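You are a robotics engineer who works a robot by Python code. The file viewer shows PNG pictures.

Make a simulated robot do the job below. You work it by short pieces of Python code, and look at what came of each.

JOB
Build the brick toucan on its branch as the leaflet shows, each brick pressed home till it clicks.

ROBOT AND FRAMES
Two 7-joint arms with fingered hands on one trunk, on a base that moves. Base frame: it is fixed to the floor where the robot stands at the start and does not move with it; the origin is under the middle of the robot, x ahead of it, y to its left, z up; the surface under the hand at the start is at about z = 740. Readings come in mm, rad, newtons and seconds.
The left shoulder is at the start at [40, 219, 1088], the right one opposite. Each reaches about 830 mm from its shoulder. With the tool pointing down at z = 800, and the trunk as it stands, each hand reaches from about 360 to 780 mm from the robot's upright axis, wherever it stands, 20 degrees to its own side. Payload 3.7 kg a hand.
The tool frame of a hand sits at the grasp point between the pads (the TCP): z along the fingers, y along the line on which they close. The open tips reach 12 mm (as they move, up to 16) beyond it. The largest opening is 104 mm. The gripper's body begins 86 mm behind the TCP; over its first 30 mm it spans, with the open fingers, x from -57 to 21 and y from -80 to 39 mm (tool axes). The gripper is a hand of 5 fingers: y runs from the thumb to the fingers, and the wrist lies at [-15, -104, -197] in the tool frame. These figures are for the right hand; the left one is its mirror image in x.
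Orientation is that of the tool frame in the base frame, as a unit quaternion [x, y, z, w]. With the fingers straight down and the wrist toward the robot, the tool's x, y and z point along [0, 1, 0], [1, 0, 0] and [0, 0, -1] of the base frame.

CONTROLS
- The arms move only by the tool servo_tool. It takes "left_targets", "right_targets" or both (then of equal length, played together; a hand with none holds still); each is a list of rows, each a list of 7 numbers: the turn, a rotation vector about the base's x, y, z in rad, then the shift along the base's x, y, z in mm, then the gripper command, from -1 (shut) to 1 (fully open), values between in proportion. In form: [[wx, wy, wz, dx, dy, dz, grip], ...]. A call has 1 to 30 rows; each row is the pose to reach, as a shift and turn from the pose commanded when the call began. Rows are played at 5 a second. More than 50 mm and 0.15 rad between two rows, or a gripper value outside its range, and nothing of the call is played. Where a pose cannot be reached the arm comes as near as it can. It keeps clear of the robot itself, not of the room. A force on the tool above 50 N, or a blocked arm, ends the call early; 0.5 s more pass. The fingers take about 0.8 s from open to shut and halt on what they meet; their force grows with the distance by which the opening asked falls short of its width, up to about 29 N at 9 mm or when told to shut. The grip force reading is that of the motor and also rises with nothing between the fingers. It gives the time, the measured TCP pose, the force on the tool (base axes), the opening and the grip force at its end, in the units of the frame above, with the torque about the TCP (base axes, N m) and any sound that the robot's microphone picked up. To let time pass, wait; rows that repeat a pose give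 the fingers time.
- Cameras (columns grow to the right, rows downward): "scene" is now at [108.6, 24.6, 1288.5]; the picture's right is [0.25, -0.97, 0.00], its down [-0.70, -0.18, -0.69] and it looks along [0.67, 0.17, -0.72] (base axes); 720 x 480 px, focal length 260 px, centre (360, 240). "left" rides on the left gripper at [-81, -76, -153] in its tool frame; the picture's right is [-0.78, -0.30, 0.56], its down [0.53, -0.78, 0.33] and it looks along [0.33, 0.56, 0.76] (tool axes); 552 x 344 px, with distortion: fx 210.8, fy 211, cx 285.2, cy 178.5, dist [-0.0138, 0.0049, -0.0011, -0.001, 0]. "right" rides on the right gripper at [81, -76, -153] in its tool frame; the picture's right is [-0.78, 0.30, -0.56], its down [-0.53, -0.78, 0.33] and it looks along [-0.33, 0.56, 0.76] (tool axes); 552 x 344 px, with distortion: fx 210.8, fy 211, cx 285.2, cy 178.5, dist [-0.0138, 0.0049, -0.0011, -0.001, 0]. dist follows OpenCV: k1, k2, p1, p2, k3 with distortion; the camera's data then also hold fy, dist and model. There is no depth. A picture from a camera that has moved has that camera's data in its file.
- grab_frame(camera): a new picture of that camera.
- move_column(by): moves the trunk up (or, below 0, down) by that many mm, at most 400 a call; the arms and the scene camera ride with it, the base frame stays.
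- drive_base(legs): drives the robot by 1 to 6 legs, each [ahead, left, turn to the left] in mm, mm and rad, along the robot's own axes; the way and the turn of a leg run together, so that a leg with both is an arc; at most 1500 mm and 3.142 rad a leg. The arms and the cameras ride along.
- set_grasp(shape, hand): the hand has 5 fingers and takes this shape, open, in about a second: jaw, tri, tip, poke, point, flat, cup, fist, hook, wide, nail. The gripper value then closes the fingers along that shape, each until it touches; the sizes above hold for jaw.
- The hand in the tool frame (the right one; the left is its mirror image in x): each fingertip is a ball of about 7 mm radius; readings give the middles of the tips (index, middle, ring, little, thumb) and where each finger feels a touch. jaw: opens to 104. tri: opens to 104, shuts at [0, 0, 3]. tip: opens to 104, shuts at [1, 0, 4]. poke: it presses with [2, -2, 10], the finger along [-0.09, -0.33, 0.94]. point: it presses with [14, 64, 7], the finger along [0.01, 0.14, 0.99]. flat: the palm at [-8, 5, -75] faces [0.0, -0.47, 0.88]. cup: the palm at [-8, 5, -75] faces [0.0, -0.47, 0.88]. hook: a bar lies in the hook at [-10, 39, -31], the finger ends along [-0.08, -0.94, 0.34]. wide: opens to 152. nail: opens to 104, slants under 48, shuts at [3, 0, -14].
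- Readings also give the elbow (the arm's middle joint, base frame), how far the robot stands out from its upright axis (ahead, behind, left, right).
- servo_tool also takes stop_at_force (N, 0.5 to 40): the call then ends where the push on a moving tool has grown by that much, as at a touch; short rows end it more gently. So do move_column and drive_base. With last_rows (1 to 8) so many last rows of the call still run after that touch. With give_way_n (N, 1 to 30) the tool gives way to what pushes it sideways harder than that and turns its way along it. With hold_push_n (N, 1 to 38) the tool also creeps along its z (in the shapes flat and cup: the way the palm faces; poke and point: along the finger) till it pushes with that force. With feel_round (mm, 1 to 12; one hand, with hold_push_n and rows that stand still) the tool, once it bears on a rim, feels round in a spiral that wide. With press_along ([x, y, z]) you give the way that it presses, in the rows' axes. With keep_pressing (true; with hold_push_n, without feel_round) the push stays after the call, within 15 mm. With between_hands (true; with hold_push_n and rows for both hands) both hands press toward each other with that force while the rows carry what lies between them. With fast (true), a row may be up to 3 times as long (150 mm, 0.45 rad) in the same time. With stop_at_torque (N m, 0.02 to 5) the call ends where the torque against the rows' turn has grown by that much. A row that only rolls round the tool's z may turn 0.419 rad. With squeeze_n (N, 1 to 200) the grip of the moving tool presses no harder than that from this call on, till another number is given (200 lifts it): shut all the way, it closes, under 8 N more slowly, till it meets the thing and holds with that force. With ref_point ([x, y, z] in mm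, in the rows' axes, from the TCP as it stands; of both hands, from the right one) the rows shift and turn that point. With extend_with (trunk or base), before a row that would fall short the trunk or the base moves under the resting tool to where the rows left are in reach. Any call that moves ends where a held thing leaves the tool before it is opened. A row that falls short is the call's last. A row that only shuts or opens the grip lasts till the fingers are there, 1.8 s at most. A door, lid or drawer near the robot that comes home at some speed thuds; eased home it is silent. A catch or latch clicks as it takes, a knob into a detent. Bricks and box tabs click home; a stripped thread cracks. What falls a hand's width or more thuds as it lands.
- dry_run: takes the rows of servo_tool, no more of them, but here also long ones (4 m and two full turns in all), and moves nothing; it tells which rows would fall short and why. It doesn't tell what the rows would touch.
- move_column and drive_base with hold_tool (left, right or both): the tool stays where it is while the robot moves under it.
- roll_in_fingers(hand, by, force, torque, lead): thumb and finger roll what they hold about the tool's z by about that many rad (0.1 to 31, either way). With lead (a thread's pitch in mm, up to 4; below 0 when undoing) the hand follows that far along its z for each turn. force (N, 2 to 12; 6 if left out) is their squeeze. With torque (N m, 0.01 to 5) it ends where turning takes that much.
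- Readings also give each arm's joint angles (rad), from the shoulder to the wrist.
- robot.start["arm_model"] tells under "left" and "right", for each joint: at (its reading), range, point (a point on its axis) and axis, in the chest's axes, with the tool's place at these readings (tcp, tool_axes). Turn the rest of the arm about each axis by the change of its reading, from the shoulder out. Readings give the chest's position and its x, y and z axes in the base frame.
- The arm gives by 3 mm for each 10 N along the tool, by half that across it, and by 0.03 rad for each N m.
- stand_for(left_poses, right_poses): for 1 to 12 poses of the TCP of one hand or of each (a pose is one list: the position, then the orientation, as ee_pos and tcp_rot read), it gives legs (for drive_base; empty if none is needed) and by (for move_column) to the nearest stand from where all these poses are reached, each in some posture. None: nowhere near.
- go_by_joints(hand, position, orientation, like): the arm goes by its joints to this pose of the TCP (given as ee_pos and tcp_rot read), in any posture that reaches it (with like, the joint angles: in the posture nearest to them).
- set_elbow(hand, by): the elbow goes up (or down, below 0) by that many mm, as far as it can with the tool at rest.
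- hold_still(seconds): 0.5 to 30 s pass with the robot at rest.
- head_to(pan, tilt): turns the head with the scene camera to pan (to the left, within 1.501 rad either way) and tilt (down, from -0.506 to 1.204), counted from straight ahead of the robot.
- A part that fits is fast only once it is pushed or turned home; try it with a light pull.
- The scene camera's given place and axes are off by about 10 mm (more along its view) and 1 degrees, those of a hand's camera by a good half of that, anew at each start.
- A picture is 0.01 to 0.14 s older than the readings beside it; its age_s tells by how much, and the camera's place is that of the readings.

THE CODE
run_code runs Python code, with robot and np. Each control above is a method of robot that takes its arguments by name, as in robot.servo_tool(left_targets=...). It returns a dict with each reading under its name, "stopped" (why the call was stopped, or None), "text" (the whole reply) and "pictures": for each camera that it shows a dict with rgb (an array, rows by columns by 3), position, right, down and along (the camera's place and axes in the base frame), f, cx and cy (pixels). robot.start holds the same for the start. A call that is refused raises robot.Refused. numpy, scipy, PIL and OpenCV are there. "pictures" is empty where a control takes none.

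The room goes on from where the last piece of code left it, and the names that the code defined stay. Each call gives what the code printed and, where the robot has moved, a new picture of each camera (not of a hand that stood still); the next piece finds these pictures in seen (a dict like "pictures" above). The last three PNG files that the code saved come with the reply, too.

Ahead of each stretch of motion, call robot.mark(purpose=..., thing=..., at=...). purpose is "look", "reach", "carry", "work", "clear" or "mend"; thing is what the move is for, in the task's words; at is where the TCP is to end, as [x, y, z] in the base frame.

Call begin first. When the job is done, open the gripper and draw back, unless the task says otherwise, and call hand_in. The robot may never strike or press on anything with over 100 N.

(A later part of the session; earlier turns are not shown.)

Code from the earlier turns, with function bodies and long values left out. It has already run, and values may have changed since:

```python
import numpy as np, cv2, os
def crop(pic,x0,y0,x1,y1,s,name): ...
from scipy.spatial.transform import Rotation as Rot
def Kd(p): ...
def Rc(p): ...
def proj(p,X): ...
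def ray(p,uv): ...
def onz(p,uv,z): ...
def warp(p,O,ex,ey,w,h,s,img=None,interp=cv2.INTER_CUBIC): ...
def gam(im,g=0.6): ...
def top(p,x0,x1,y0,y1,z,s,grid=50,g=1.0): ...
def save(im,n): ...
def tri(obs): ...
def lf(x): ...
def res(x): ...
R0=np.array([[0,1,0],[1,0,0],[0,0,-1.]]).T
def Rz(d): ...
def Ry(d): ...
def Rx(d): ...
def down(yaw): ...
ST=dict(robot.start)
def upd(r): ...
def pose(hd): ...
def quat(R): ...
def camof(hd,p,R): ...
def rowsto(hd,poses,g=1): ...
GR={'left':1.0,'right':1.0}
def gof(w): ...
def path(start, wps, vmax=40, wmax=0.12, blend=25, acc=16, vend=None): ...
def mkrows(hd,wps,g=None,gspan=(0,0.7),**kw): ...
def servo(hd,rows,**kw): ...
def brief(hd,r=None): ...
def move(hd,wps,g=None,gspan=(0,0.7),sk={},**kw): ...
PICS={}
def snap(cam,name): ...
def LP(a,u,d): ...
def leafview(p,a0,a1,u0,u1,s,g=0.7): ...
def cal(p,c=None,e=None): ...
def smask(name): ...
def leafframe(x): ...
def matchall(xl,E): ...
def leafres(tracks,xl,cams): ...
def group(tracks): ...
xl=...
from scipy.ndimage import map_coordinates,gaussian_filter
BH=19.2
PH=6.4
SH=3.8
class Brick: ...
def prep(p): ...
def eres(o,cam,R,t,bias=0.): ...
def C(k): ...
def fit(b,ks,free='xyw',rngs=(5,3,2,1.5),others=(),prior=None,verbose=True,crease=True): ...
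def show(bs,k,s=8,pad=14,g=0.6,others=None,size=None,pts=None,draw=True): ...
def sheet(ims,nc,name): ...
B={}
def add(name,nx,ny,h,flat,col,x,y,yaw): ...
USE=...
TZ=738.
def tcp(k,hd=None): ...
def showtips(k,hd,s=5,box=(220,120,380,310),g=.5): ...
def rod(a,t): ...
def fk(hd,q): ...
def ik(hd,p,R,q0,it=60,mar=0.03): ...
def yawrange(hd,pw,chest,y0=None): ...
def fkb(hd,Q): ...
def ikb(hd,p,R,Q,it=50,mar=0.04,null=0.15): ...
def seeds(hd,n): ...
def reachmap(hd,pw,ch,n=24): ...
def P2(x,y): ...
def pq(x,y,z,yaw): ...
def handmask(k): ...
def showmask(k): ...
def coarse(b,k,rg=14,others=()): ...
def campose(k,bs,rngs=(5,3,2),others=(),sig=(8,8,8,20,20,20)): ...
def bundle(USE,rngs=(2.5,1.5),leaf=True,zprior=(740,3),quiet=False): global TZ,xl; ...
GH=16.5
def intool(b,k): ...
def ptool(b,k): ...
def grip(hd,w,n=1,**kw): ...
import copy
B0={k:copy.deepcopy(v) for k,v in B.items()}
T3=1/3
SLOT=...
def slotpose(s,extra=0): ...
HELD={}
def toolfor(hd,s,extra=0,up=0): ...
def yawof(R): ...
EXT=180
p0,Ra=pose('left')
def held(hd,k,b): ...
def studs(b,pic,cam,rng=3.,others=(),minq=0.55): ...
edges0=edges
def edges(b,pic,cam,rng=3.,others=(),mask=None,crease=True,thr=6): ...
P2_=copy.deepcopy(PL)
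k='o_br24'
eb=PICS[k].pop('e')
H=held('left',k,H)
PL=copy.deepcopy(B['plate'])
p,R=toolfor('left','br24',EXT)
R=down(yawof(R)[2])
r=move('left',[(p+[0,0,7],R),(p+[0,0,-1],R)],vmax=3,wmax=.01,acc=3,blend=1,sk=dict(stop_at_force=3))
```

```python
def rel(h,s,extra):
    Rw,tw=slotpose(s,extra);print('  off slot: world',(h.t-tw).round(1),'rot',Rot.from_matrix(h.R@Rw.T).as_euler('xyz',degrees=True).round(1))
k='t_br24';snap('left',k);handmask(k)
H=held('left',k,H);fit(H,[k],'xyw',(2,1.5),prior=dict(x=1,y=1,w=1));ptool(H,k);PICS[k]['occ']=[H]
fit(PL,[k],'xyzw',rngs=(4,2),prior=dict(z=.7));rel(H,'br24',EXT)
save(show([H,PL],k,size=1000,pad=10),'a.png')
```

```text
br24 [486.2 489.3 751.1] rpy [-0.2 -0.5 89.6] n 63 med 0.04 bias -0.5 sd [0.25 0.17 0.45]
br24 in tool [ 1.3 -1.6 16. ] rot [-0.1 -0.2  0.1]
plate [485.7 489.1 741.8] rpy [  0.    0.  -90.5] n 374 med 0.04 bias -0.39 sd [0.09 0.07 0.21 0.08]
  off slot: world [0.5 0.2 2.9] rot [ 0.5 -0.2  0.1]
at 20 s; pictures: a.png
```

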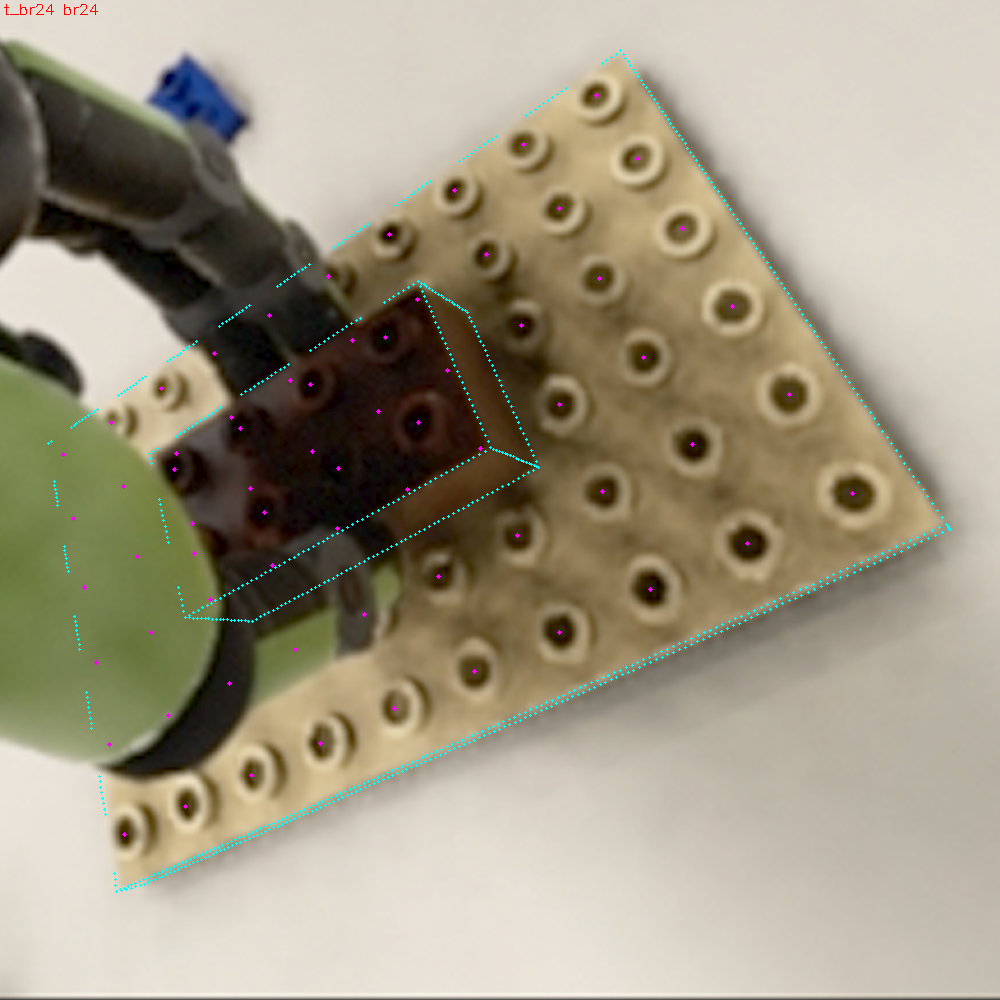

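```python
def lines(r,keys=('touch','sound','click','stopped','felt','feel','went','heard')):
    for l in r['text'].split('\n'):
        if any(k in l.lower() for k in keys): print('   ',l)
def push(hd,F,n=6,**kw):
    r=servo(hd,[[0,0,0,0,0,0,GR[hd]]]*n,hold_push_n=F,**kw);brief(hd);lines(r);return r
r=push('left',14,6);print([k for k in r if k not in robot.start])
```

```text
left t 21.8 p [486.6 489.8 765.9] rpy [ 0.2 -0.5 -0.3] F [-1.0, -0.4, 13.1] T [0.0, 0.06, 0.0] w 22.4 gf 29.1 stopped None
    left_touch: [[-9.1, 14.0, 4.2], [10.0, 13.7, 3.3], -, -, [-0.9, -17.7, 1.6]]
['left_mean force', 'left_touch', 'right_mean force', "left joints allow a turn about the tool's z of"]
at 22 s; pictures: scene
```

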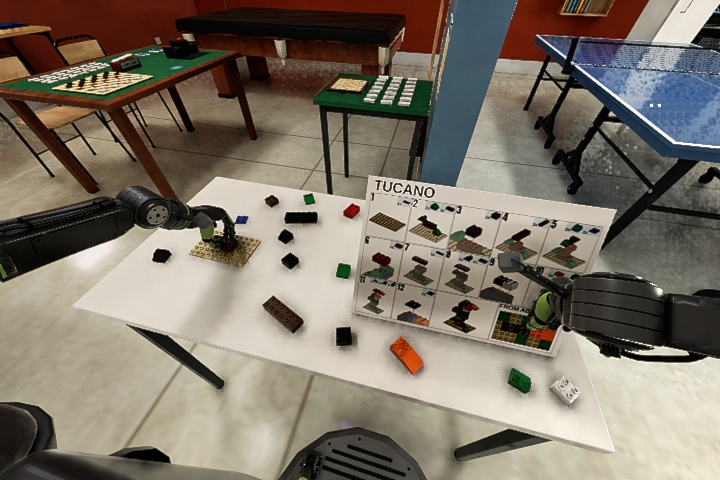

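```python
def meas(k,hd,H,slot,ext,free='xyw',pic=True):
    snap(hd,k);handmask(k)
    H=held(hd,k,H);fit(H,[k],free,(2,1.5),prior=dict(x=1,y=1,z=1,u=1.5,v=1.5,w=1));ptool(H,k);PICS[k]['occ']=[H]
    fit(PL,[k],'xyzw',rngs=(4,2),prior=dict(z=1.5));rel(H,slot,ext)
    if pic: save(show([H,PL],k,size=1000,pad=10),'a.png')
    return H
H=meas('t2_br24','left',H,'br24',EXT,pic=False)
r=push('left',28,6,feel_round=2);print(r['text'].split('\n')[-1])
H=meas('t3_br24','left',H,'br24',EXT)
```

```text
br24 [484.8 492.1 749.9] rpy [-0.6 -0.4 89.7] n 25 med 0.13 bias -0.09 sd [0.31 0.97 0.52]
br24 in tool [ 2.3 -2.  16. ] rot [-0.1 -0.2  0. ]
plate [484.8 489.3 741.1] rpy [  0.    0.  -90.5] n 366 med 0.04 bias -0.39 sd [0.12 0.08 0.22 0.09]
  off slot: world [0.  2.8 2.4] rot [ 0.4 -0.6  0.2]
left t 38.3 p [487.1 487.6 766.6] rpy [ 0.1 -0.2 -0.3] F [0.2, 1.5, 3.8] T [0.01, 0.0, -0.04] w 21.9 gf 29.4 stopped None
    left_touch: [[-9.7, 14.3, 4.6], [9.5, 13.8, 3.2], -, -, [-1.9, -17.9, 1.9]]
    the left tool went since the first touch: [0.5, -0.7, 0.3]
head pan, tilt: [0.25, 0.806]
br24 [483.9 488.  750.6] rpy [-0.4 -0.3 89.5] n 50 med 0.07 bias -0.0 sd [0.22 0.19 0.52]
br24 in tool [ 0.3 -3.3 16. ] rot [-0.1 -0.2 -0.2]
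plate [484.6 488.5 740.2] rpy [  0.    0.  -91.6] n 367 med 0.04 bias -0.33 sd [0.11 0.08 0.22 0.08]
  off slot: world [-0.6 -0.5  4. ] rot [ 0.3 -0.4  1.1]
at 38 s; pictures: scene, a.png
```

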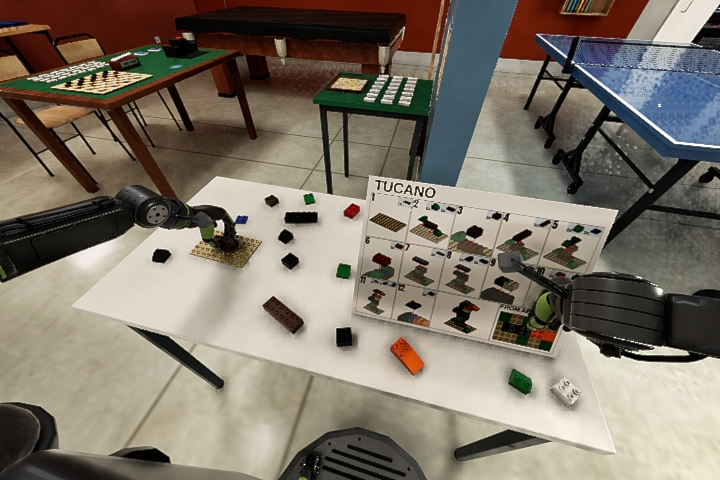

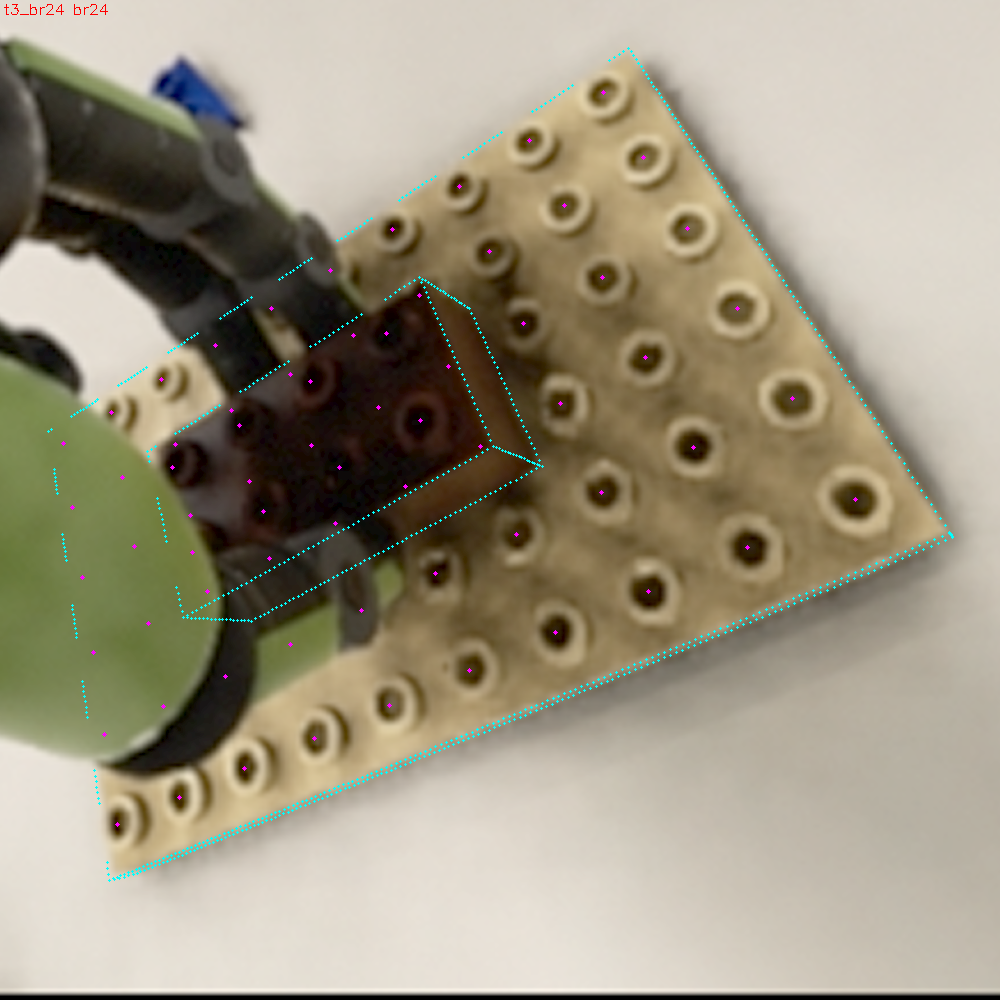

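```python
print(r['text'])
k='t3_br24'
save(np.hstack([show([H],kk,size=750,pad=14,g=.4,draw=False) for kk in['t_br24','t3_br24']]),'a.png')
snap('scene','s5');save(show([PL],'s5',size=900,pad=6,g=.6,draw=False),'b.png')
```

```text
clock: 38.3
left_ee_pos: [487.1, 487.6, 766.6]
left_tcp_rot: [0.709, 0.705, 0.002, 0.001]
left_force: [0.2, 1.5, 3.8]
left_mean force: [-0.46, -0.01, 4.34]
left_ft_torque: [0.01, 0.0, -0.04]
left_width: 21.9
left_finger_force: 29.4
left_shape: tri
left_fingertips: [[-11.2, 18.1, 4.3], [8.9, 17.4, 2.6], [24.4, -4.5, -65.0], [36.9, -5.4, -71.3], [-0.3, -22.5, 2.1]]
left_touch: [[-9.7, 14.3, 4.6], [9.5, 13.8, 3.2], -, -, [-1.9, -17.9, 1.9]]
left_joint angles: [0.941, 1.401, -1.243, 1.566, 1.307, -0.637, 0.251]
left_elbow: [102.7, 529.7, 1048.7]
right_ee_pos: [406.1, -229.8, 843.6]
right_tcp_rot: [0.858, 0.514, -0.002, 0.0]
right_force: [0.3, 0.7, -0.8]
right_mean force: [0.02, -0.05, -0.05]
right_ft_torque: [0.01, -0.01, 0.0]
right_width: 4.8
right_finger_force: 0.2
right_shape: jaw
right_fingertips: [[5.3, 9.7, 3.8], [-11.7, 10.1, 4.0], [-28.4, 10.8, 0.5], [-43.3, 12.0, -11.9], [-0.3, -11.7, 3.3]]
right_joint angles: [1.772, 0.96, -1.991, 2.356, -2.278, 1.539, -1.173]
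right_elbow: [232.3, -469.6, 1119.8]
left joints allow a turn about the tool's z of: [1.571, -2.967]
the left tool went since the first touch: [0.5, -0.7, 0.3]
trunk travel left (down, up): [-326.0, 145.0]
robot x, y, heading: [-0.6, -0.9, 0.005]
stands out: [544.0, 386.0, 586.0, 538.0]
chest position: [1.7, 1.5, 1088.6]
chest axes: [[1.0, 0.0, -0.0009], [0.0, 1.0, -0.0008], [0.0009, 0.0008, 1.0]]
head pan, tilt: [0.25, 0.806]
at 38 s; pictures: a.png, b.png
```

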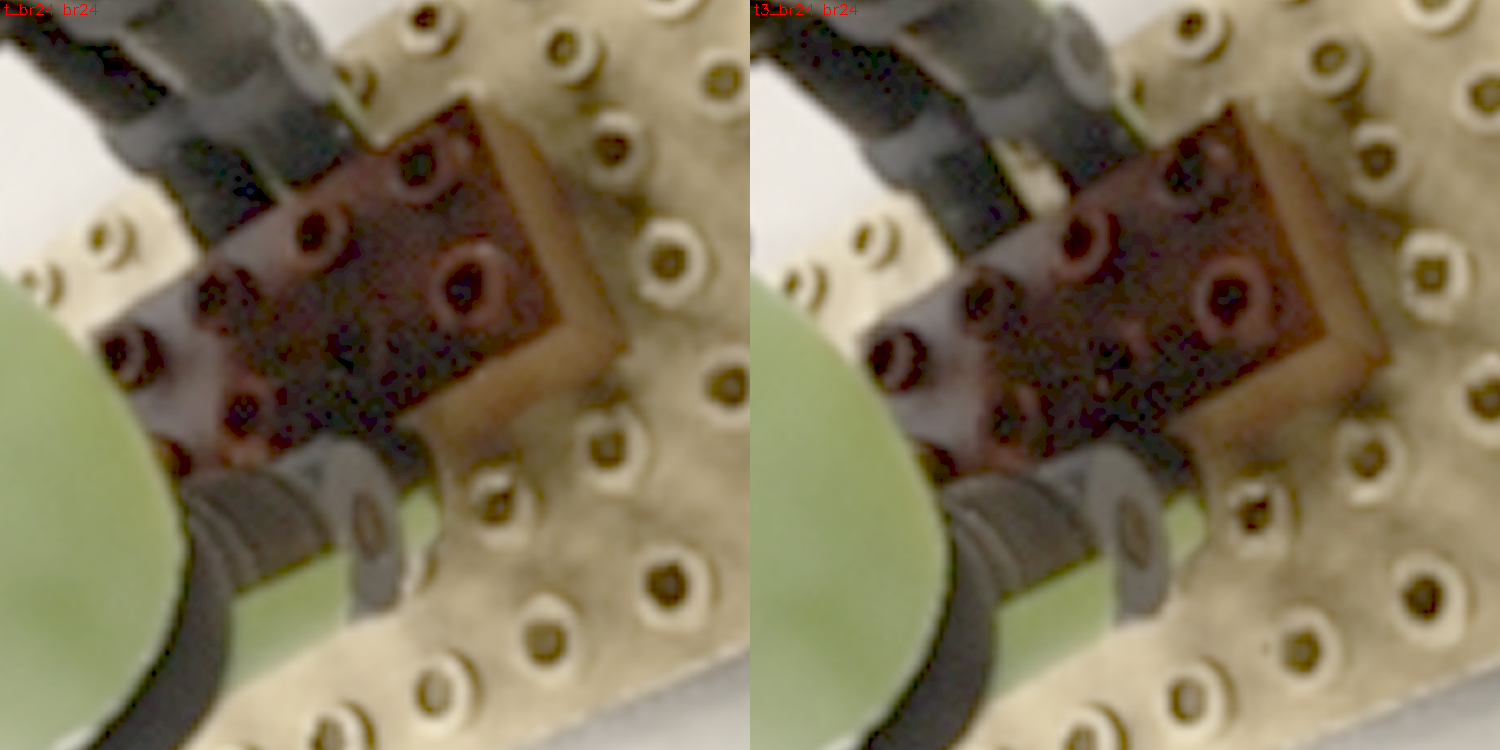

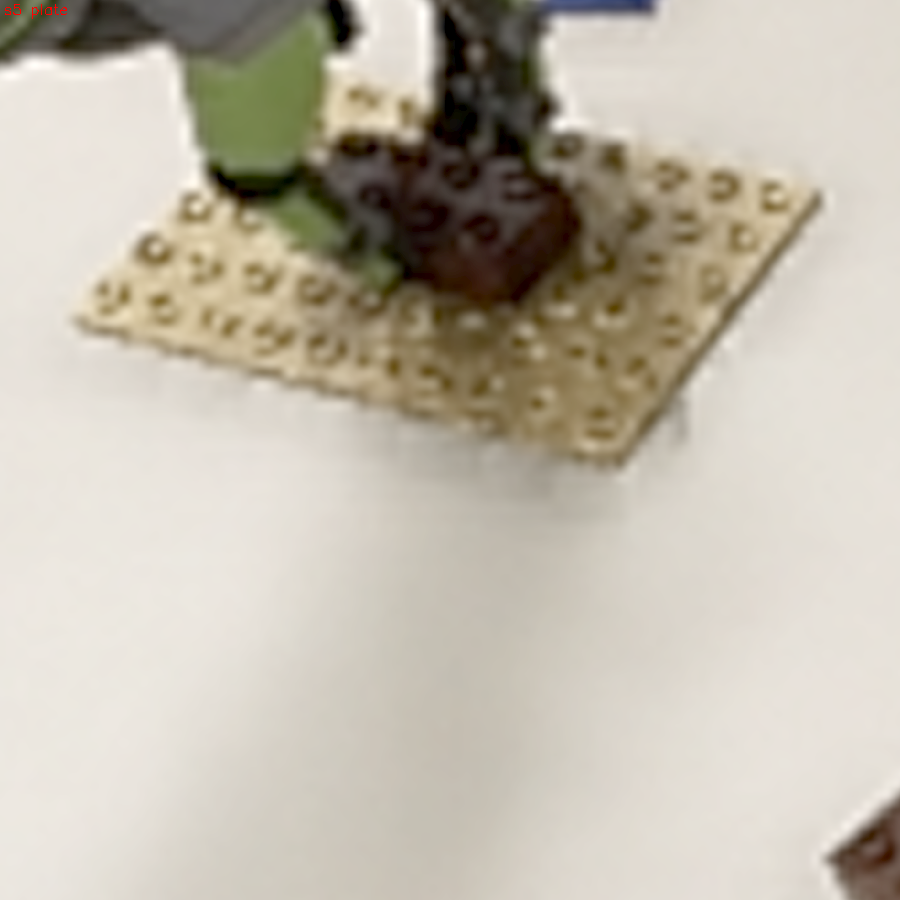

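```python
def snap(cam,name,n=5):
    ps=[robot.grab_frame(camera=cam)['pictures'][cam] for _ in range(n)]
    p=dict(ps[-1]);p['rgbf']=np.mean([q['rgb'].astype(np.float32) for q in ps],0);p['rgb']=p['rgbf'].round().astype(np.uint8)
    p['st']={k:v for k,v in ST.items() if k not in('text','arm_model')};p['cam']=cam;PICS[name]=p;return p
def prep(p):
    if 'sm2' not in p:
        im=p.get('rgbf',p['rgb'].astype(np.float32));gg=p.get('gamma',1.)
        p['sm2']=gaussian_filter(255*((im+2)/257)**gg,(0.5,0.5,0))
    return p['sm2']
k='t4_br24';snap('left',k,8);handmask(k);PICS[k]['gamma']=.6
print(PICS[k]['position'],PICS['t3_br24']['position'])
H=held('left',k,H);fit(H,[k],'xyw',(3,2,1.5),prior=dict(x=2,y=2,w=2));ptool(H,k);PICS[k]['occ']=[H]
H2=copy.deepcopy(H);fit(H2,[k],'xyzuvw',(2,1.5),prior=dict(x=2,y=2,w=2,z=2,u=2,v=2));ptool(H2,k)
fit(PL,[k],'xyzw',rngs=(4,2),prior=dict(z=1.5));rel(H,'br24',EXT);rel(H2,'br24',EXT)
save(show([H],k,size=900,pad=14,g=.4),'a.png')
```

```text
[409.3 407.8 917.8] [409.3 407.8 917.8]
br24 [484.3 487.9 750.6] rpy [-0.4 -0.3 88.4] n 79 med 0.11 bias -0.81 sd [0.24 0.17 0.55]
br24 in tool [ 0.2 -2.9 16. ] rot [-0.1 -0.2 -1.3]
br24 [484.7 488.7 748.2] rpy [ 1.4 -0.2 88.2] n 81 med 0.06 bias -0.14 sd [1.22 0.8  2.22 0.91 1.41 0.65]
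br24 in tool [ 1.1 -2.5 18.4] rot [ 1.6 -0.1 -1.5]
plate [484.5 488.5 740.2] rpy [  0.    0.  -91.6] n 354 med 0.04 bias -0.22 sd [0.11 0.08 0.22 0.09]
  off slot: world [-0.3 -0.7  4. ] rot [ 0.3 -0.4  0. ]
  off slot: world [0.1 0.2 1.6] rot [ 0.2  1.4 -0.2]
at 38 s; pictures: a.png
```

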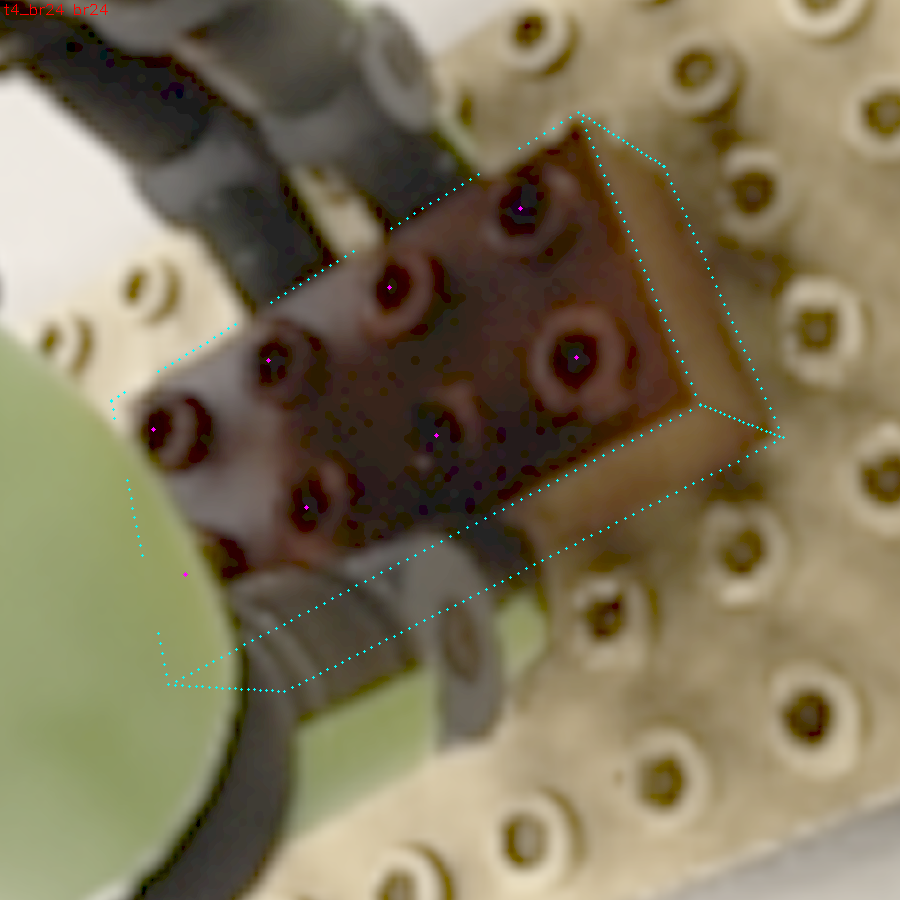

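```python
robot.mark(purpose='work',thing='brown 2x4 brick',at=[487,488,763.5])
r=push('left',28,7);print([k for k in r if k not in robot.start]);print(r['text'][-300:])
k='t5_br24';snap('left',k,6);handmask(k);PICS[k]['gamma']=.6
H=held('left',k,H);fit(H,[k],'xyw',(3,2,1.5),prior=dict(x=2,y=2,w=2));ptool(H,k);PICS[k]['occ']=[H]
fit(PL,[k],'xyzw',rngs=(4,2),prior=dict(z=1.5));rel(H,'br24',EXT)
save(show([H],k,size=900,pad=14,g=.4),'a.png')
```

```text
left t 39.9 p [488.1 488.1 762.8] rpy [ 0.1 -0.9 -0.2] F [-2.8, 1.5, 26.4] T [-0.05, 0.29, 0.04] w 22.9 gf 29.3 stopped None
    left_touch: [[-9.9, 12.4, 2.8], [9.1, 14.6, 3.3], -, -, [-0.8, -20.6, 4.1]]
    heard: click
['left_mean force', 'left_touch', 'right_mean force', "left joints allow a turn about the tool's z of", 'heard']
0, -2.967]
trunk travel left (down, up): [-326.0, 145.0]
robot x, y, heading: [-0.6, -0.9, 0.005]
stands out: [545.0, 388.0, 583.0, 541.0]
chest position: [-2.1, -1.2, 1088.0]
chest axes: [[1.0, 0.0, 0.0022], [-0.0001, 1.0, 0.0016], [-0.0022, -0.0016, 1.0]]
head pan, tilt: [0.25, 0.806]
heard: click
br24 [486.8 487.9 746.8] rpy [-1.  -0.3 89.4] n 72 med 0.08 bias -0.05 sd [0.19 0.17 0.42]
br24 in tool [-0.2 -1.5 16. ] rot [-0.1 -0.2 -0.4]
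plate [486.5 487.4 741. ] rpy [  0.    0.  -91.6] n 355 med 0.04 bias -0.32 sd [0.12 0.08 0.22 0.09]
  off slot: world [ 0.3  0.5 -0.6] rot [ 0.3 -1.   1.1]
at 40 s; pictures: scene, left, a.png
```

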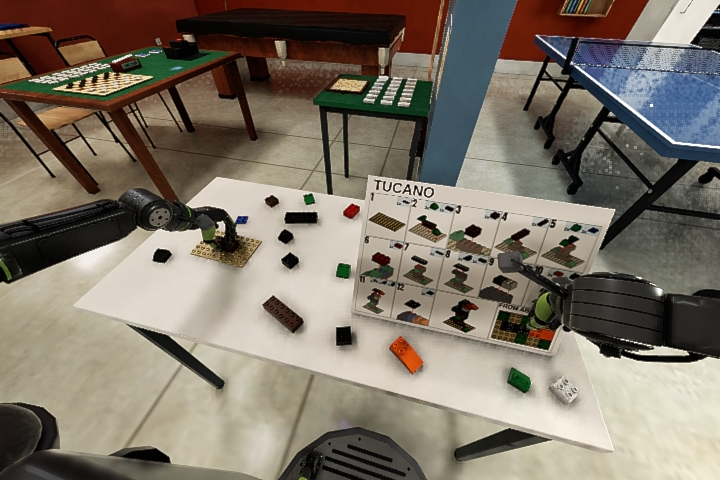

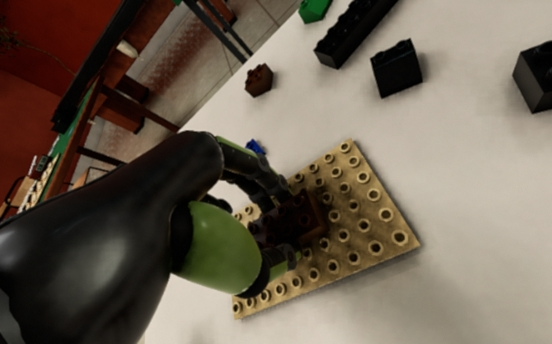

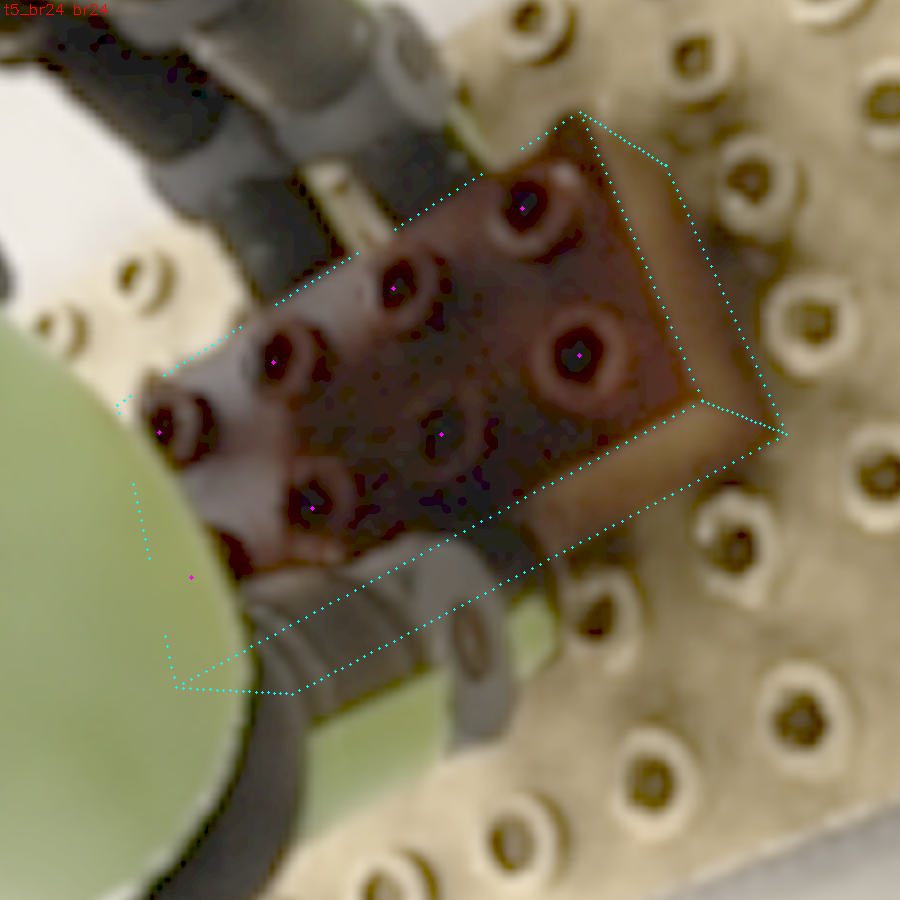

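```python
r=robot.grab_frame(camera='left');print(r.keys());print(r['text']);print(r['pictures']['left']['position'])
print(seen['left']['position'],PICS['t5_br24']['position'])
b=B['gB']
gp=b.t+b.R@[-4,0,GH];Rg=down(b.yaw+90)
print(gp,b.yaw+90)
p0,Ra=pose('left')
rows=mkrows('left',[(p0+[0,0,60],Ra),(gp+[0,20,70],Rg),(gp+[0,0,45],Rg),(gp,Rg)],g=gof(46))
print(robot.dry_run(left_targets=rows)['text'])
print('leaflet edge',[ (leafframe(xl)[0]+leafframe(xl)[2]*u).round() for u in(0,300)])
print(tri([(C('start_right'),(252.5,48.7)),(C('s3'),(369.5,174.5))]),tri([(C('start_right'),(137,239)),(C('start_left'),(527,118)),(C('p_br24'),(267.7,48.8))]))
```

```text
dict_keys(['stopped', 'text', 'taken', 'pictures'])
taken
[410.  406.4 913.3]
[410.  406.4 913.3] [410.  406.4 913.3]
[489.3563507  155.97420004 757.70724614] -87.29255551092157
every row is in reach
left fingertips at the last pose, as now bent (base frame): [[479.0, 138.0, 736.0], [498.0, 138.0, 736.0], [513.0, 160.0, 804.0], [525.0, 161.0, 810.0], [487.0, 178.0, 737.0]]
leaflet edge [array([386., 105., 752.]), array([ 535.,  109., 1012.])]
(array([541.34212359, 110.6382588 , 998.00555566]), [array([-0.8,  1.2]), array([ 0.1, -0.7])]) (array([383.39667537, 106.49657172, 744.98384847]), [array([-0.5, -0.4]), array([ 1.1, -0.6]), array([0.2, 0.3])])
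at 40 s; pictures: scene
```

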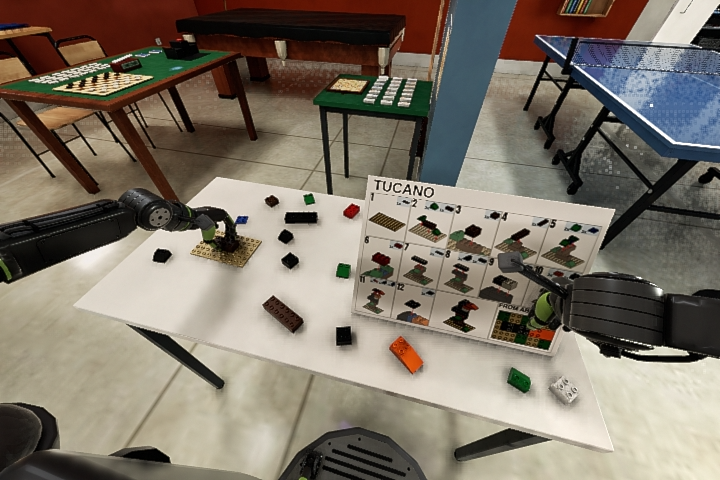

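```python
def cmdpos(hd):
    r=robot.dry_run(**{hd+'_targets':[[0,0,0,0,0,0,GR[hd]]]})
    W=np.array(r[hd+' fingertips at the last pose, as now bent (base frame)'],float);T=np.array(ST[hd+'_fingertips'],float);p,R=pose(hd)
    return (W-T@R.T).mean(0),W-T@R.T
c,a=cmdpos('left');print(c,pose('left')[0]);print(a)
c,a=cmdpos('right');print(c,pose('right')[0]);print(a)
```

```text
[487.42727478 487.17754477 743.75714114] [488.1 488.1 762.8]
[[486.88307205 486.8443325  743.7477073 ]
 [487.53664296 487.14583485 743.31622978]
 [488.44206785 487.6778451  744.04288585]
 [488.40476064 487.18412361 743.73970049]
 [485.86983039 487.03558781 743.93918226]]
[ 405.34884833 -230.05912815  843.94      ] [ 403.6 -233.2  845.2]
[[ 405.94691591 -230.09660282  843.8       ]
 [ 405.61480187 -229.91887161  844.        ]
 [ 404.87663641 -229.86411292  843.5       ]
 [ 404.84838098 -230.16052701  844.1       ]
 [ 405.4575065  -230.25552641  844.3       ]]
at 40 s; pictures: scene
```

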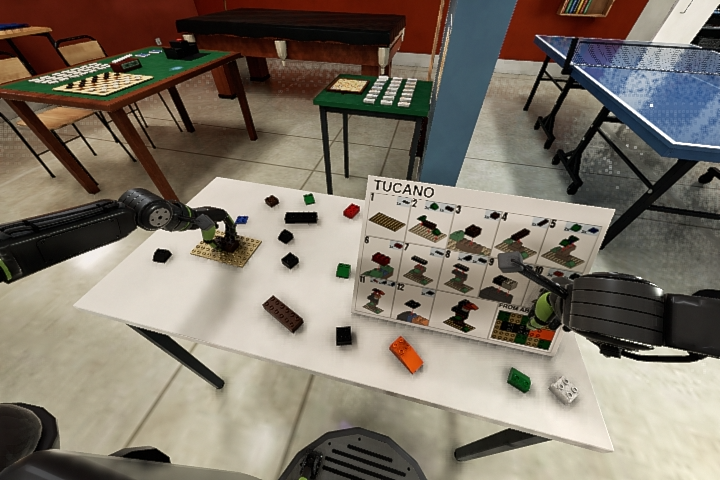

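```python
CMDR={'left':Rot.from_euler('xyz',[.1,-.1,-.4],degrees=True).as_matrix()@R0,'right':down(-28.2)}
def cmd(hd):
    r=robot.dry_run(**{hd+'_targets':[[0,0,0,0,0,0,GR[hd]]]})
    W=np.array(r[hd+' fingertips at the last pose, as now bent (base frame)'],float);T=np.array(ST[hd+'_fingertips'],float)
    return (W-T@CMDR[hd].T)[[0,1,4]].mean(0),CMDR[hd]
def torow(c,p,R,g): return [float(x) for x in list(Rot.from_matrix(R@c[1].T).as_rotvec())+list(np.array(p)-c[0])+[g]]
def seg(start,wps,g0,g=None,gspan=(0,.7),**kw):
    g=g0 if g is None else g
    return [(p,R,g0+(g-g0)*np.clip((f-gspan[0])/max(gspan[1]-gspan[0],1e-6),0,1)) for p,R,f in path(start,wps,**kw)]
def play(hd,seq,c=None,check=True,**sk):
    c=c or cmd(hd)
    if check:
        idx=sorted(set(np.linspace(0,len(seq)-1,min(30,len(seq))).round().astype(int)))
        d=robot.dry_run(**{hd+'_targets':[torow(c,*seq[i]) for i in idx]})
        if 'every row is in reach' not in d['text']: print('NOT PLAYED',d['text'].split('\n')[0]);return None
    nch=-(-len(seq)//30);cut=np.linspace(0,len(seq),nch+1).round().astype(int)
    for a,b in zip(cut[:-1],cut[1:]):
        r=servo(hd,[torow(c,*s) for s in seq[a:b]],**sk);c=(np.array(seq[b-1][0]),seq[b-1][1]);CMDR[hd]=c[1]
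        if r['stopped']:
            if Rot.from_matrix(pose(hd)[1]@c[1].T).magnitude()>.015: CMDR[hd]=pose(hd)[1]
            break
    brief(hd);lines(r,('touch','heard','short'));return r
def go(hd,wps,g=None,gspan=(0,.7),sk={},check=True,**kw):
    c=cmd(hd);return play(hd,seg(c,wps,GR[hd],g,gspan,**kw),c,check,**sk)
def look(hd,k,gamma=1.,n=5,free=True):
    p=snap(hd,k,n);p['gamma']=gamma
    if free:
        cp,cR=cmd(hd);rp,rR=pose(hd);M=cR@rR.T;p['read']=(rp,rR)
        p['position']=cp+M@(p['position']-rp)
        for a in('right','down','along'): p[a]=M@p[a]
        p['st'][hd+'_ee_pos']=cp;p['st'][hd+'_tcp_rot']=quat(cR)
        print('read-cmd',(rp-cp).round(1),Rot.from_matrix(M.T).as_euler('xyz',degrees=True).round(2))
    handmask(k);return p
def release(hd,w=46,up=26,zseat=None):
    c=cmd(hd);z=pose(hd)[0][2]+0.3 if zseat is None else zseat;p=np.array([c[0][0],c[0][1],max(z,c[0][2])]);g=GR[hd]
    seq=[((c[0]+p)/2,c[1],g),(p,c[1],g),(p,c[1],gof(w)),(p,c[1],gof(w))]
    return c,seq,(p,c[1])
BUILT=[]
def built(name,slot,ext):
    BUILT.append((name,slot,ext));USE_done[name]=True
USE_done={}
def modelbricks():
    out=[]
    for name,slot,ext in BUILT:
        b=copy.deepcopy(B[name]);b.R,b.t=slotpose(slot,ext);out.append(b)
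    return out
built('br24','br24',EXT)
b=B['gB'];gp=b.t+b.R@[-4.3,0,15.5];Rg=down(b.yaw+90)
c,seq,s0=release('left',48)
robot.mark(purpose='clear',thing='brown 2x4 brick',at=(s0[0]+[0,0,30]).tolist())
r=play('left',seq,c)
robot.mark(purpose='reach',thing='green slope',at=gp.tolist())
r=go('left',[(s0[0]+[0,0,55],s0[1]),(gp+[0,40,65],Rg),(gp+[0,0,32],Rg)],g=gof(46),vmax=38)
k='p_gB';look('left',k);bb=copy.deepcopy(b);fit(bb,[k],rngs=(5,3,2));print(b.t,b.yaw)
save(show([bb],k,size=700,pad=30),'a.png')
```

```text
left t 42.0 p [486.1 487.  763.5] rpy [ 0.  -0.3 -0.4] F [-0.6, 0.2, 0.8] T [0.01, -0.02, 0.01] w 49.1 gf 0.0 stopped None
left t 46.8 p [489.6 156.  789.6] rpy [ -0.1  -0.1 -86.9] F [0.3, -0.3, 0.6] T [0.02, -0.02, 0.03] w 47.2 gf 0.0 stopped None
read-cmd [-0.  -1.   0.8] [-0.12  0.11  0.39]
gB [486.6 157.2 741.2] rpy [   0.     0.  -177.5] n 130 med 0.14 bias -0.36 sd [0.12 0.11 0.58]
[485.36081571 155.78525509 741.20724614] -177.29255551092157
at 47 s; pictures: scene, left, a.png
```

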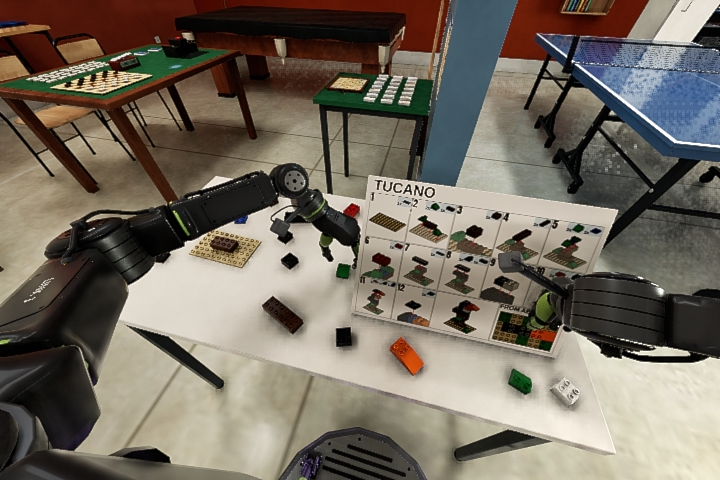

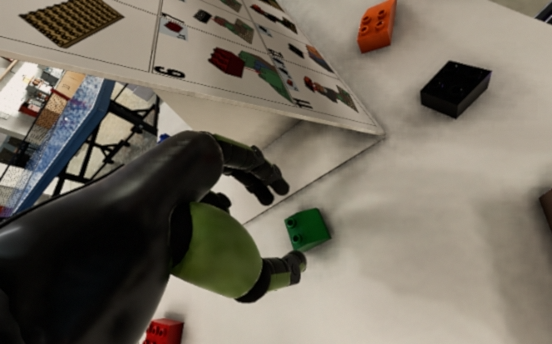

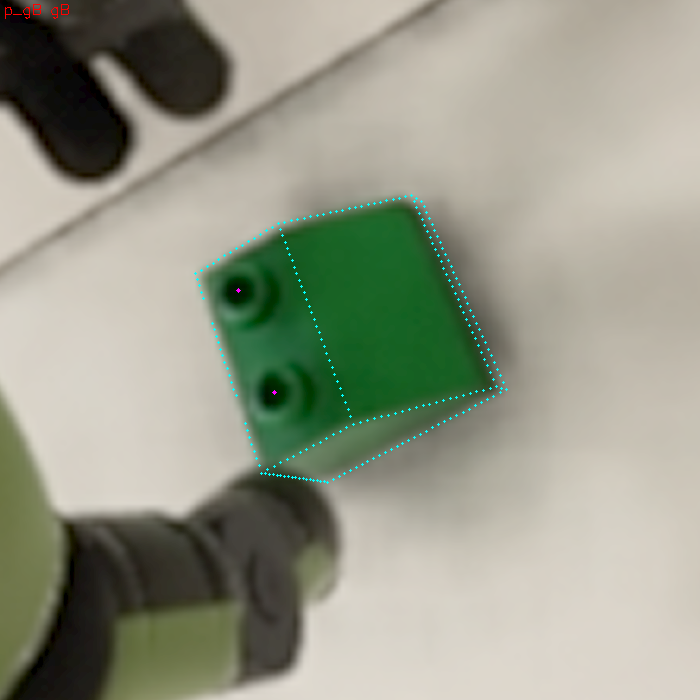

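```python
YC={'left':-1.7,'right':-1.7}
def grasppose(hd,b,psi,off=0,gh=16.5):
    R=down(psi);return b.t+b.R@[off,0,gh]-R@[0,YC[hd],0],R
def take(hd,b,psi,off=0,gh=16.5,**sk):
    gp,R=grasppose(hd,b,psi,off,gh);c=cmd(hd)
    robot.mark(purpose='reach',thing=THING,at=gp.tolist())
    mid=np.array([gp[0],gp[1],(c[0][2]*2+gp[2])/3])
    r=play(hd,seg(c,[(mid,R),(gp,R)],GR[hd],vmax=10,acc=6,wmax=.05,blend=4),c,stop_at_force=5)
    if r is None or r['stopped']: return None
    r=servo(hd,[[0,0,0,0,0,0,-1.]],**sk);brief(hd);lines(r,('touch','heard'))
    k='h_'+b.name;look(hd,k);h=copy.deepcopy(b);fit(h,[k],rngs=(3,2,1.5));ptool(h,k);HELD[hd]=intool(h,k);return h
THING='green slope'
H=take('left',bb,bb.yaw+90,-4.3,15.5)
save(show([H],'h_gB',size=700,pad=30),'a.png')
```

```text
left t 48.5 p [490.2 154.5 757.4] rpy [ -0.2   0.  -87.5] F [0.4, 0.0, 0.1] T [0.0, 0.01, -0.01] w 47.2 gf 0.0 stopped None
left t 49.8 p [491.2 153.9 758.2] rpy [ -0.1   0.  -87.5] F [0.2, -0.4, -0.5] T [0.01, -0.01, -0.03] w 28.0 gf 29.5 stopped None
    left_touch: [[-8.3, 13.3, 3.4], [10.3, 12.9, 3.9], -, -, [0.0, -17.9, 2.8]]
read-cmd [ 0.2 -1.2  0.9] [-0.    0.11 -0.03]
gB [485.1 159.8 741.2] rpy [   0.     0.  -178.1] n 66 med 0.17 bias -0.46 sd [0.15 0.46 1.27]
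gB in tool [-5.7 -4.9 16.1] rot [  0.    0.  179.3]
at 50 s; pictures: scene, left, a.png
```

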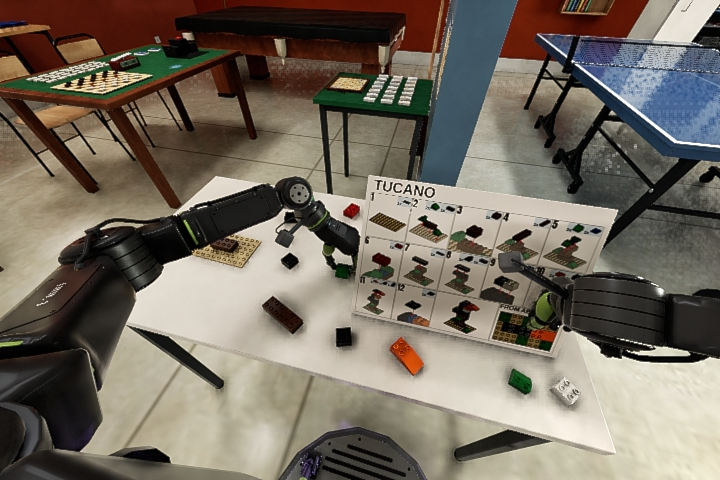

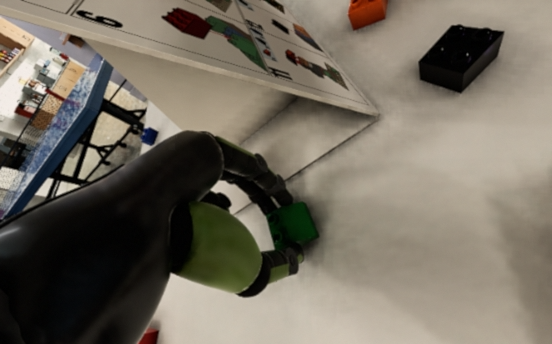

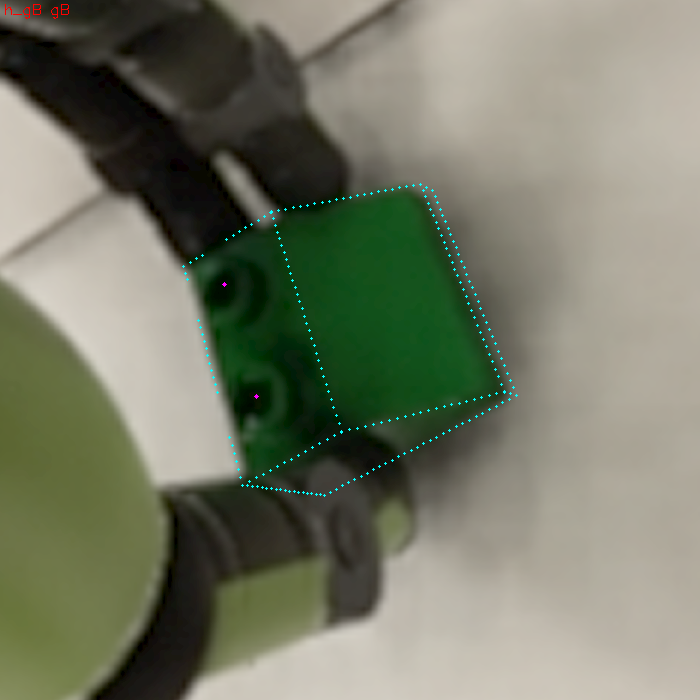

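```python
k='h_gB';print(ST['left_fingertips']);PICS[k]['gamma']=.6;PICS[k].pop('sm2')
def showobs(b,k,ob,size=700,pad=12,g=.4):
    out=show([b],k,size=size,pad=pad,g=g);cam=C(k);uv=proj(cam,b.V@b.R.T+b.t);x0,y0=np.floor(uv.min(0)-pad).astype(int);x1,y1=np.ceil(uv.max(0)+pad).astype(int);s=size/max(x1-x0,y1-y0)
    for q in (ob[k]['uv']-[x0,y0])*s: cv2.circle(out,(int(q[0]),int(q[1])),2,(255,0,0),-1)
    m=cv2.warpAffine(PICS[k]['mask'],np.array([[s,0,-x0*s],[0,s,-y0*s]],float),(size,size));cv2.drawContours(out,cv2.findContours((m>127).astype(np.uint8),cv2.RETR_LIST,cv2.CHAIN_APPROX_NONE)[0],-1,(255,255,0),1)
    return out
H2=copy.deepcopy(H);ob=fit(H2,[k],'xyzuvw',(2,1.5),prior=dict(x=3,y=3,z=2,u=5,v=5,w=5));ptool(H2,k)
b3=copy.deepcopy(bb);ob3=fit(b3,['p_gB'],'xyzw',(2,1.5))
save(np.hstack([showobs(H2,k,ob),showobs(b3,'p_gB',ob3)]),'a.png')
```

```text
[[-8.6, 19.1, 4.1], [8.3, 18.5, 4.3], [24.9, -7.3, -55.8], [36.0, -8.3, -62.3], [-0.2, -23.3, 3.5]]
gB [485.8 159.6 743.1] rpy [   1.8   12.1 -178.2] n 79 med 0.1 bias -0.27 sd [1.02 0.79 1.93 3.23 3.4  1.24]
gB in tool [-4.9 -4.7 14.2] rot [  1.8  12.1 179.2]
gB [485.  158.6 745.2] rpy [   0.     0.  -177.2] n 128 med 0.12 bias -0.82 sd [0.76 0.64 1.71 0.53]
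at 50 s; pictures: a.png
```

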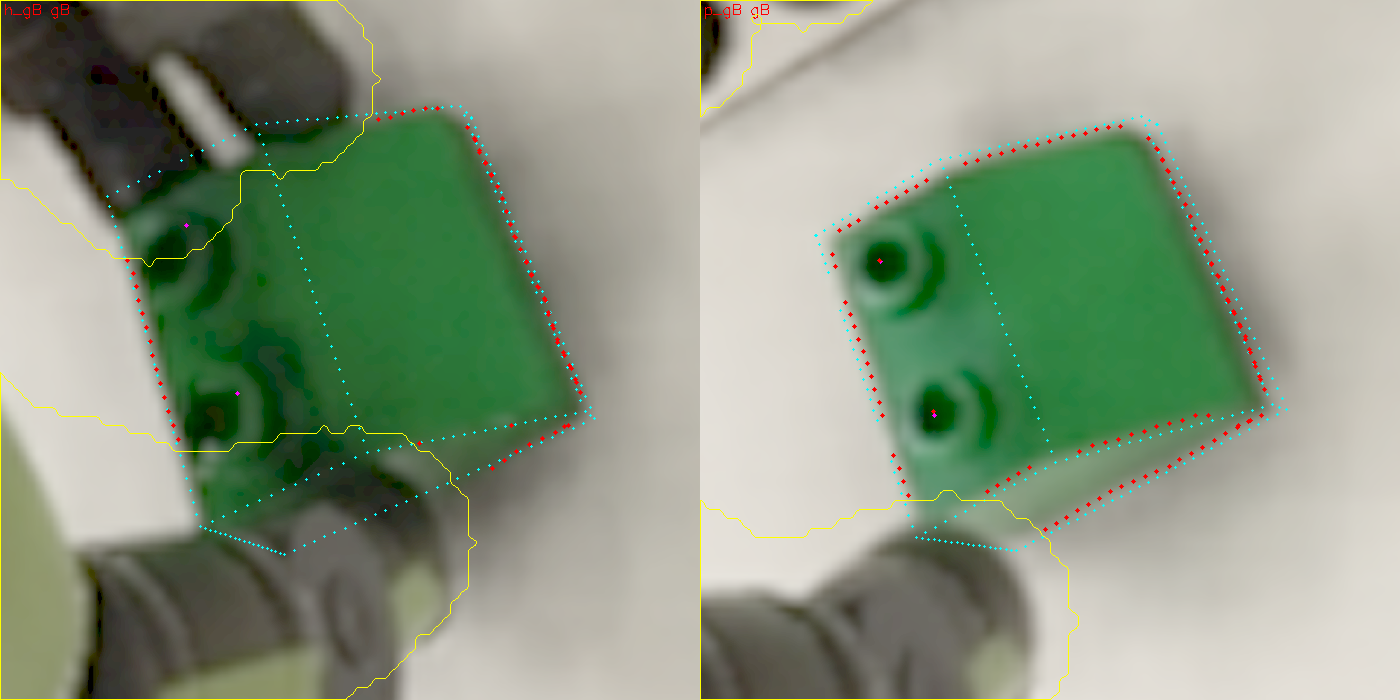

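```python
def handmask(k):
    p=PICS[k];hd=p['cam'];m=np.zeros((344,552),np.uint8);tp,R=tcp(k);cam=cal(p)
    T=np.array(p['st'][hd+'_fingertips'])
    def sg(a,b,r0,r1):
        for u in np.linspace(0,1,14):
            w=(np.array(a)*(1-u)+np.array(b)*u)@R.T+tp;q=proj(cam,w);rr=(r0*(1-u)+r1*u)*cam['f']/((w-cam['position'])@cam['along'])
            cv2.circle(m,(int(round(q[0])),int(round(q[1]))),int(rr+1),255,-1)
    if hd=='left': poly=[(0,215),(130,160),(185,127),(215,130),(227,155),(222,185),(235,200),(234,215),(252,233),(264,256),(272,270),(262,300),(240,310),(170,280),(140,344),(0,344)]
    else: poly=[(552,215),(440,190),(375,138),(340,134),(325,160),(330,190),(318,200),(303,222),(299,255),(310,262),(365,250),(410,344),(552,344)]
    cv2.fillPoly(m,[np.array(poly)],255)
    t=T[4];mid=np.array([t[0],t[1]-10,-20.]);sg(t+[0,-2.5,1],mid,7.5,8.5);sg(mid,[t[0],t[1]*.6-26,-50],8.5,11)
    p['tmask']=m.copy()
    for i in(0,1):
        t=T[i];mid=np.array([t[0],t[1]*.7+20,-30.]);sg(t,mid,7.5,10);sg(mid,[t[0],28,-68],10,11)
    p['mask']=m;return m
def fitheld(h,k,free='xyw',rngs=(3,2,1.5),prior=None,gamma=.7):
    p=PICS[k];PICS['_']=dict(p,mask=p['tmask'],gamma=gamma,occ=[]);PICS['_'].pop('sm2',None)
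    ob=fit(h,['_'],free,rngs,prior=prior or dict(x=3,y=3,z=1,w=2,u=2,v=2));ptool(h,k);return showobs(h,'_',ob)
handmask('h_gB');H2=copy.deepcopy(H);i1=fitheld(H2,'h_gB');HELD['left']=intool(H2,'h_gB');H=H2
def bestext(hd,slot,psi,opts=(0,180)):
    return min(opts,key=lambda e:abs((yawof(toolfor(hd,slot,e)[1])[2]-psi+180)%360-180))
def level(R): return down(yawof(R)[2])
EXT=0;p,R=toolfor('left','g2',EXT,13);R=level(R);print(p,yawof(R))
robot.mark(purpose='carry',thing='green slope',at=toolfor('left','g2',EXT)[0].tolist())
p0,Ra=cmd('left')
r=go('left',[(p0+[0,12,50],Ra),(p+[0,-10,40],R),(p,R)],vmax=34,acc=12,blend=20)
k='o_gB';look('left',k);H=held('left',k,H);i2=fitheld(H,k);save(np.hstack([i1,i2]),'a.png')
PICS[k]['occ']=[H]+modelbricks();fit(PL,[k],'xyzw',rngs=(4,2),prior=dict(z=1.));rel(H,'g2',EXT)
save(show([PL,H]+modelbricks(),k,size=1000,pad=10),'b.png')
```

```text
gB [485.1 160.1 741.2] rpy [   0.     0.  -177.7] n 89 med 0.16 bias -0.69 sd [0.11 0.21 0.69]
gB in tool [-5.6 -5.3 16.1] rot [  0.    0.  179.7]
[458.13118615 429.82951096 776.52123977] [ 0.    0.   -1.38]
left t 54.5 p [456.6 430.7 776.3] rpy [-0.2  0.1 -1.8] F [0.4, 0.1, 0.1] T [0.0, 0.01, -0.01] w 21.5 gf 28.7 stopped None
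    left_touch: [[-9.1, 13.8, 4.4], [8.9, 13.9, 2.9], -, -, [-2.2, -18.1, 3.4]]
read-cmd [-0.8  0.9  0.2] [-0.24  0.08 -0.4 ]
gB [452.2 423.9 760. ] rpy [  0.    0.  -92.9] n 69 med 0.14 bias -0.35 sd [0.39 0.23 1.32]
gB in tool [-6.  -5.1 16.1] rot [  0.    0.  178.5]
plate [485.8 485.9 741.6] rpy [  0.    0.  -91.4] n 154 med 0.07 bias -0.37 sd [0.72 0.4  0.91 0.25]
  off slot: world [-0.1  1.2 12. ] rot [ 0.   0.  -1.5]
at 54 s; pictures: scene, left, a.png, b.png
```

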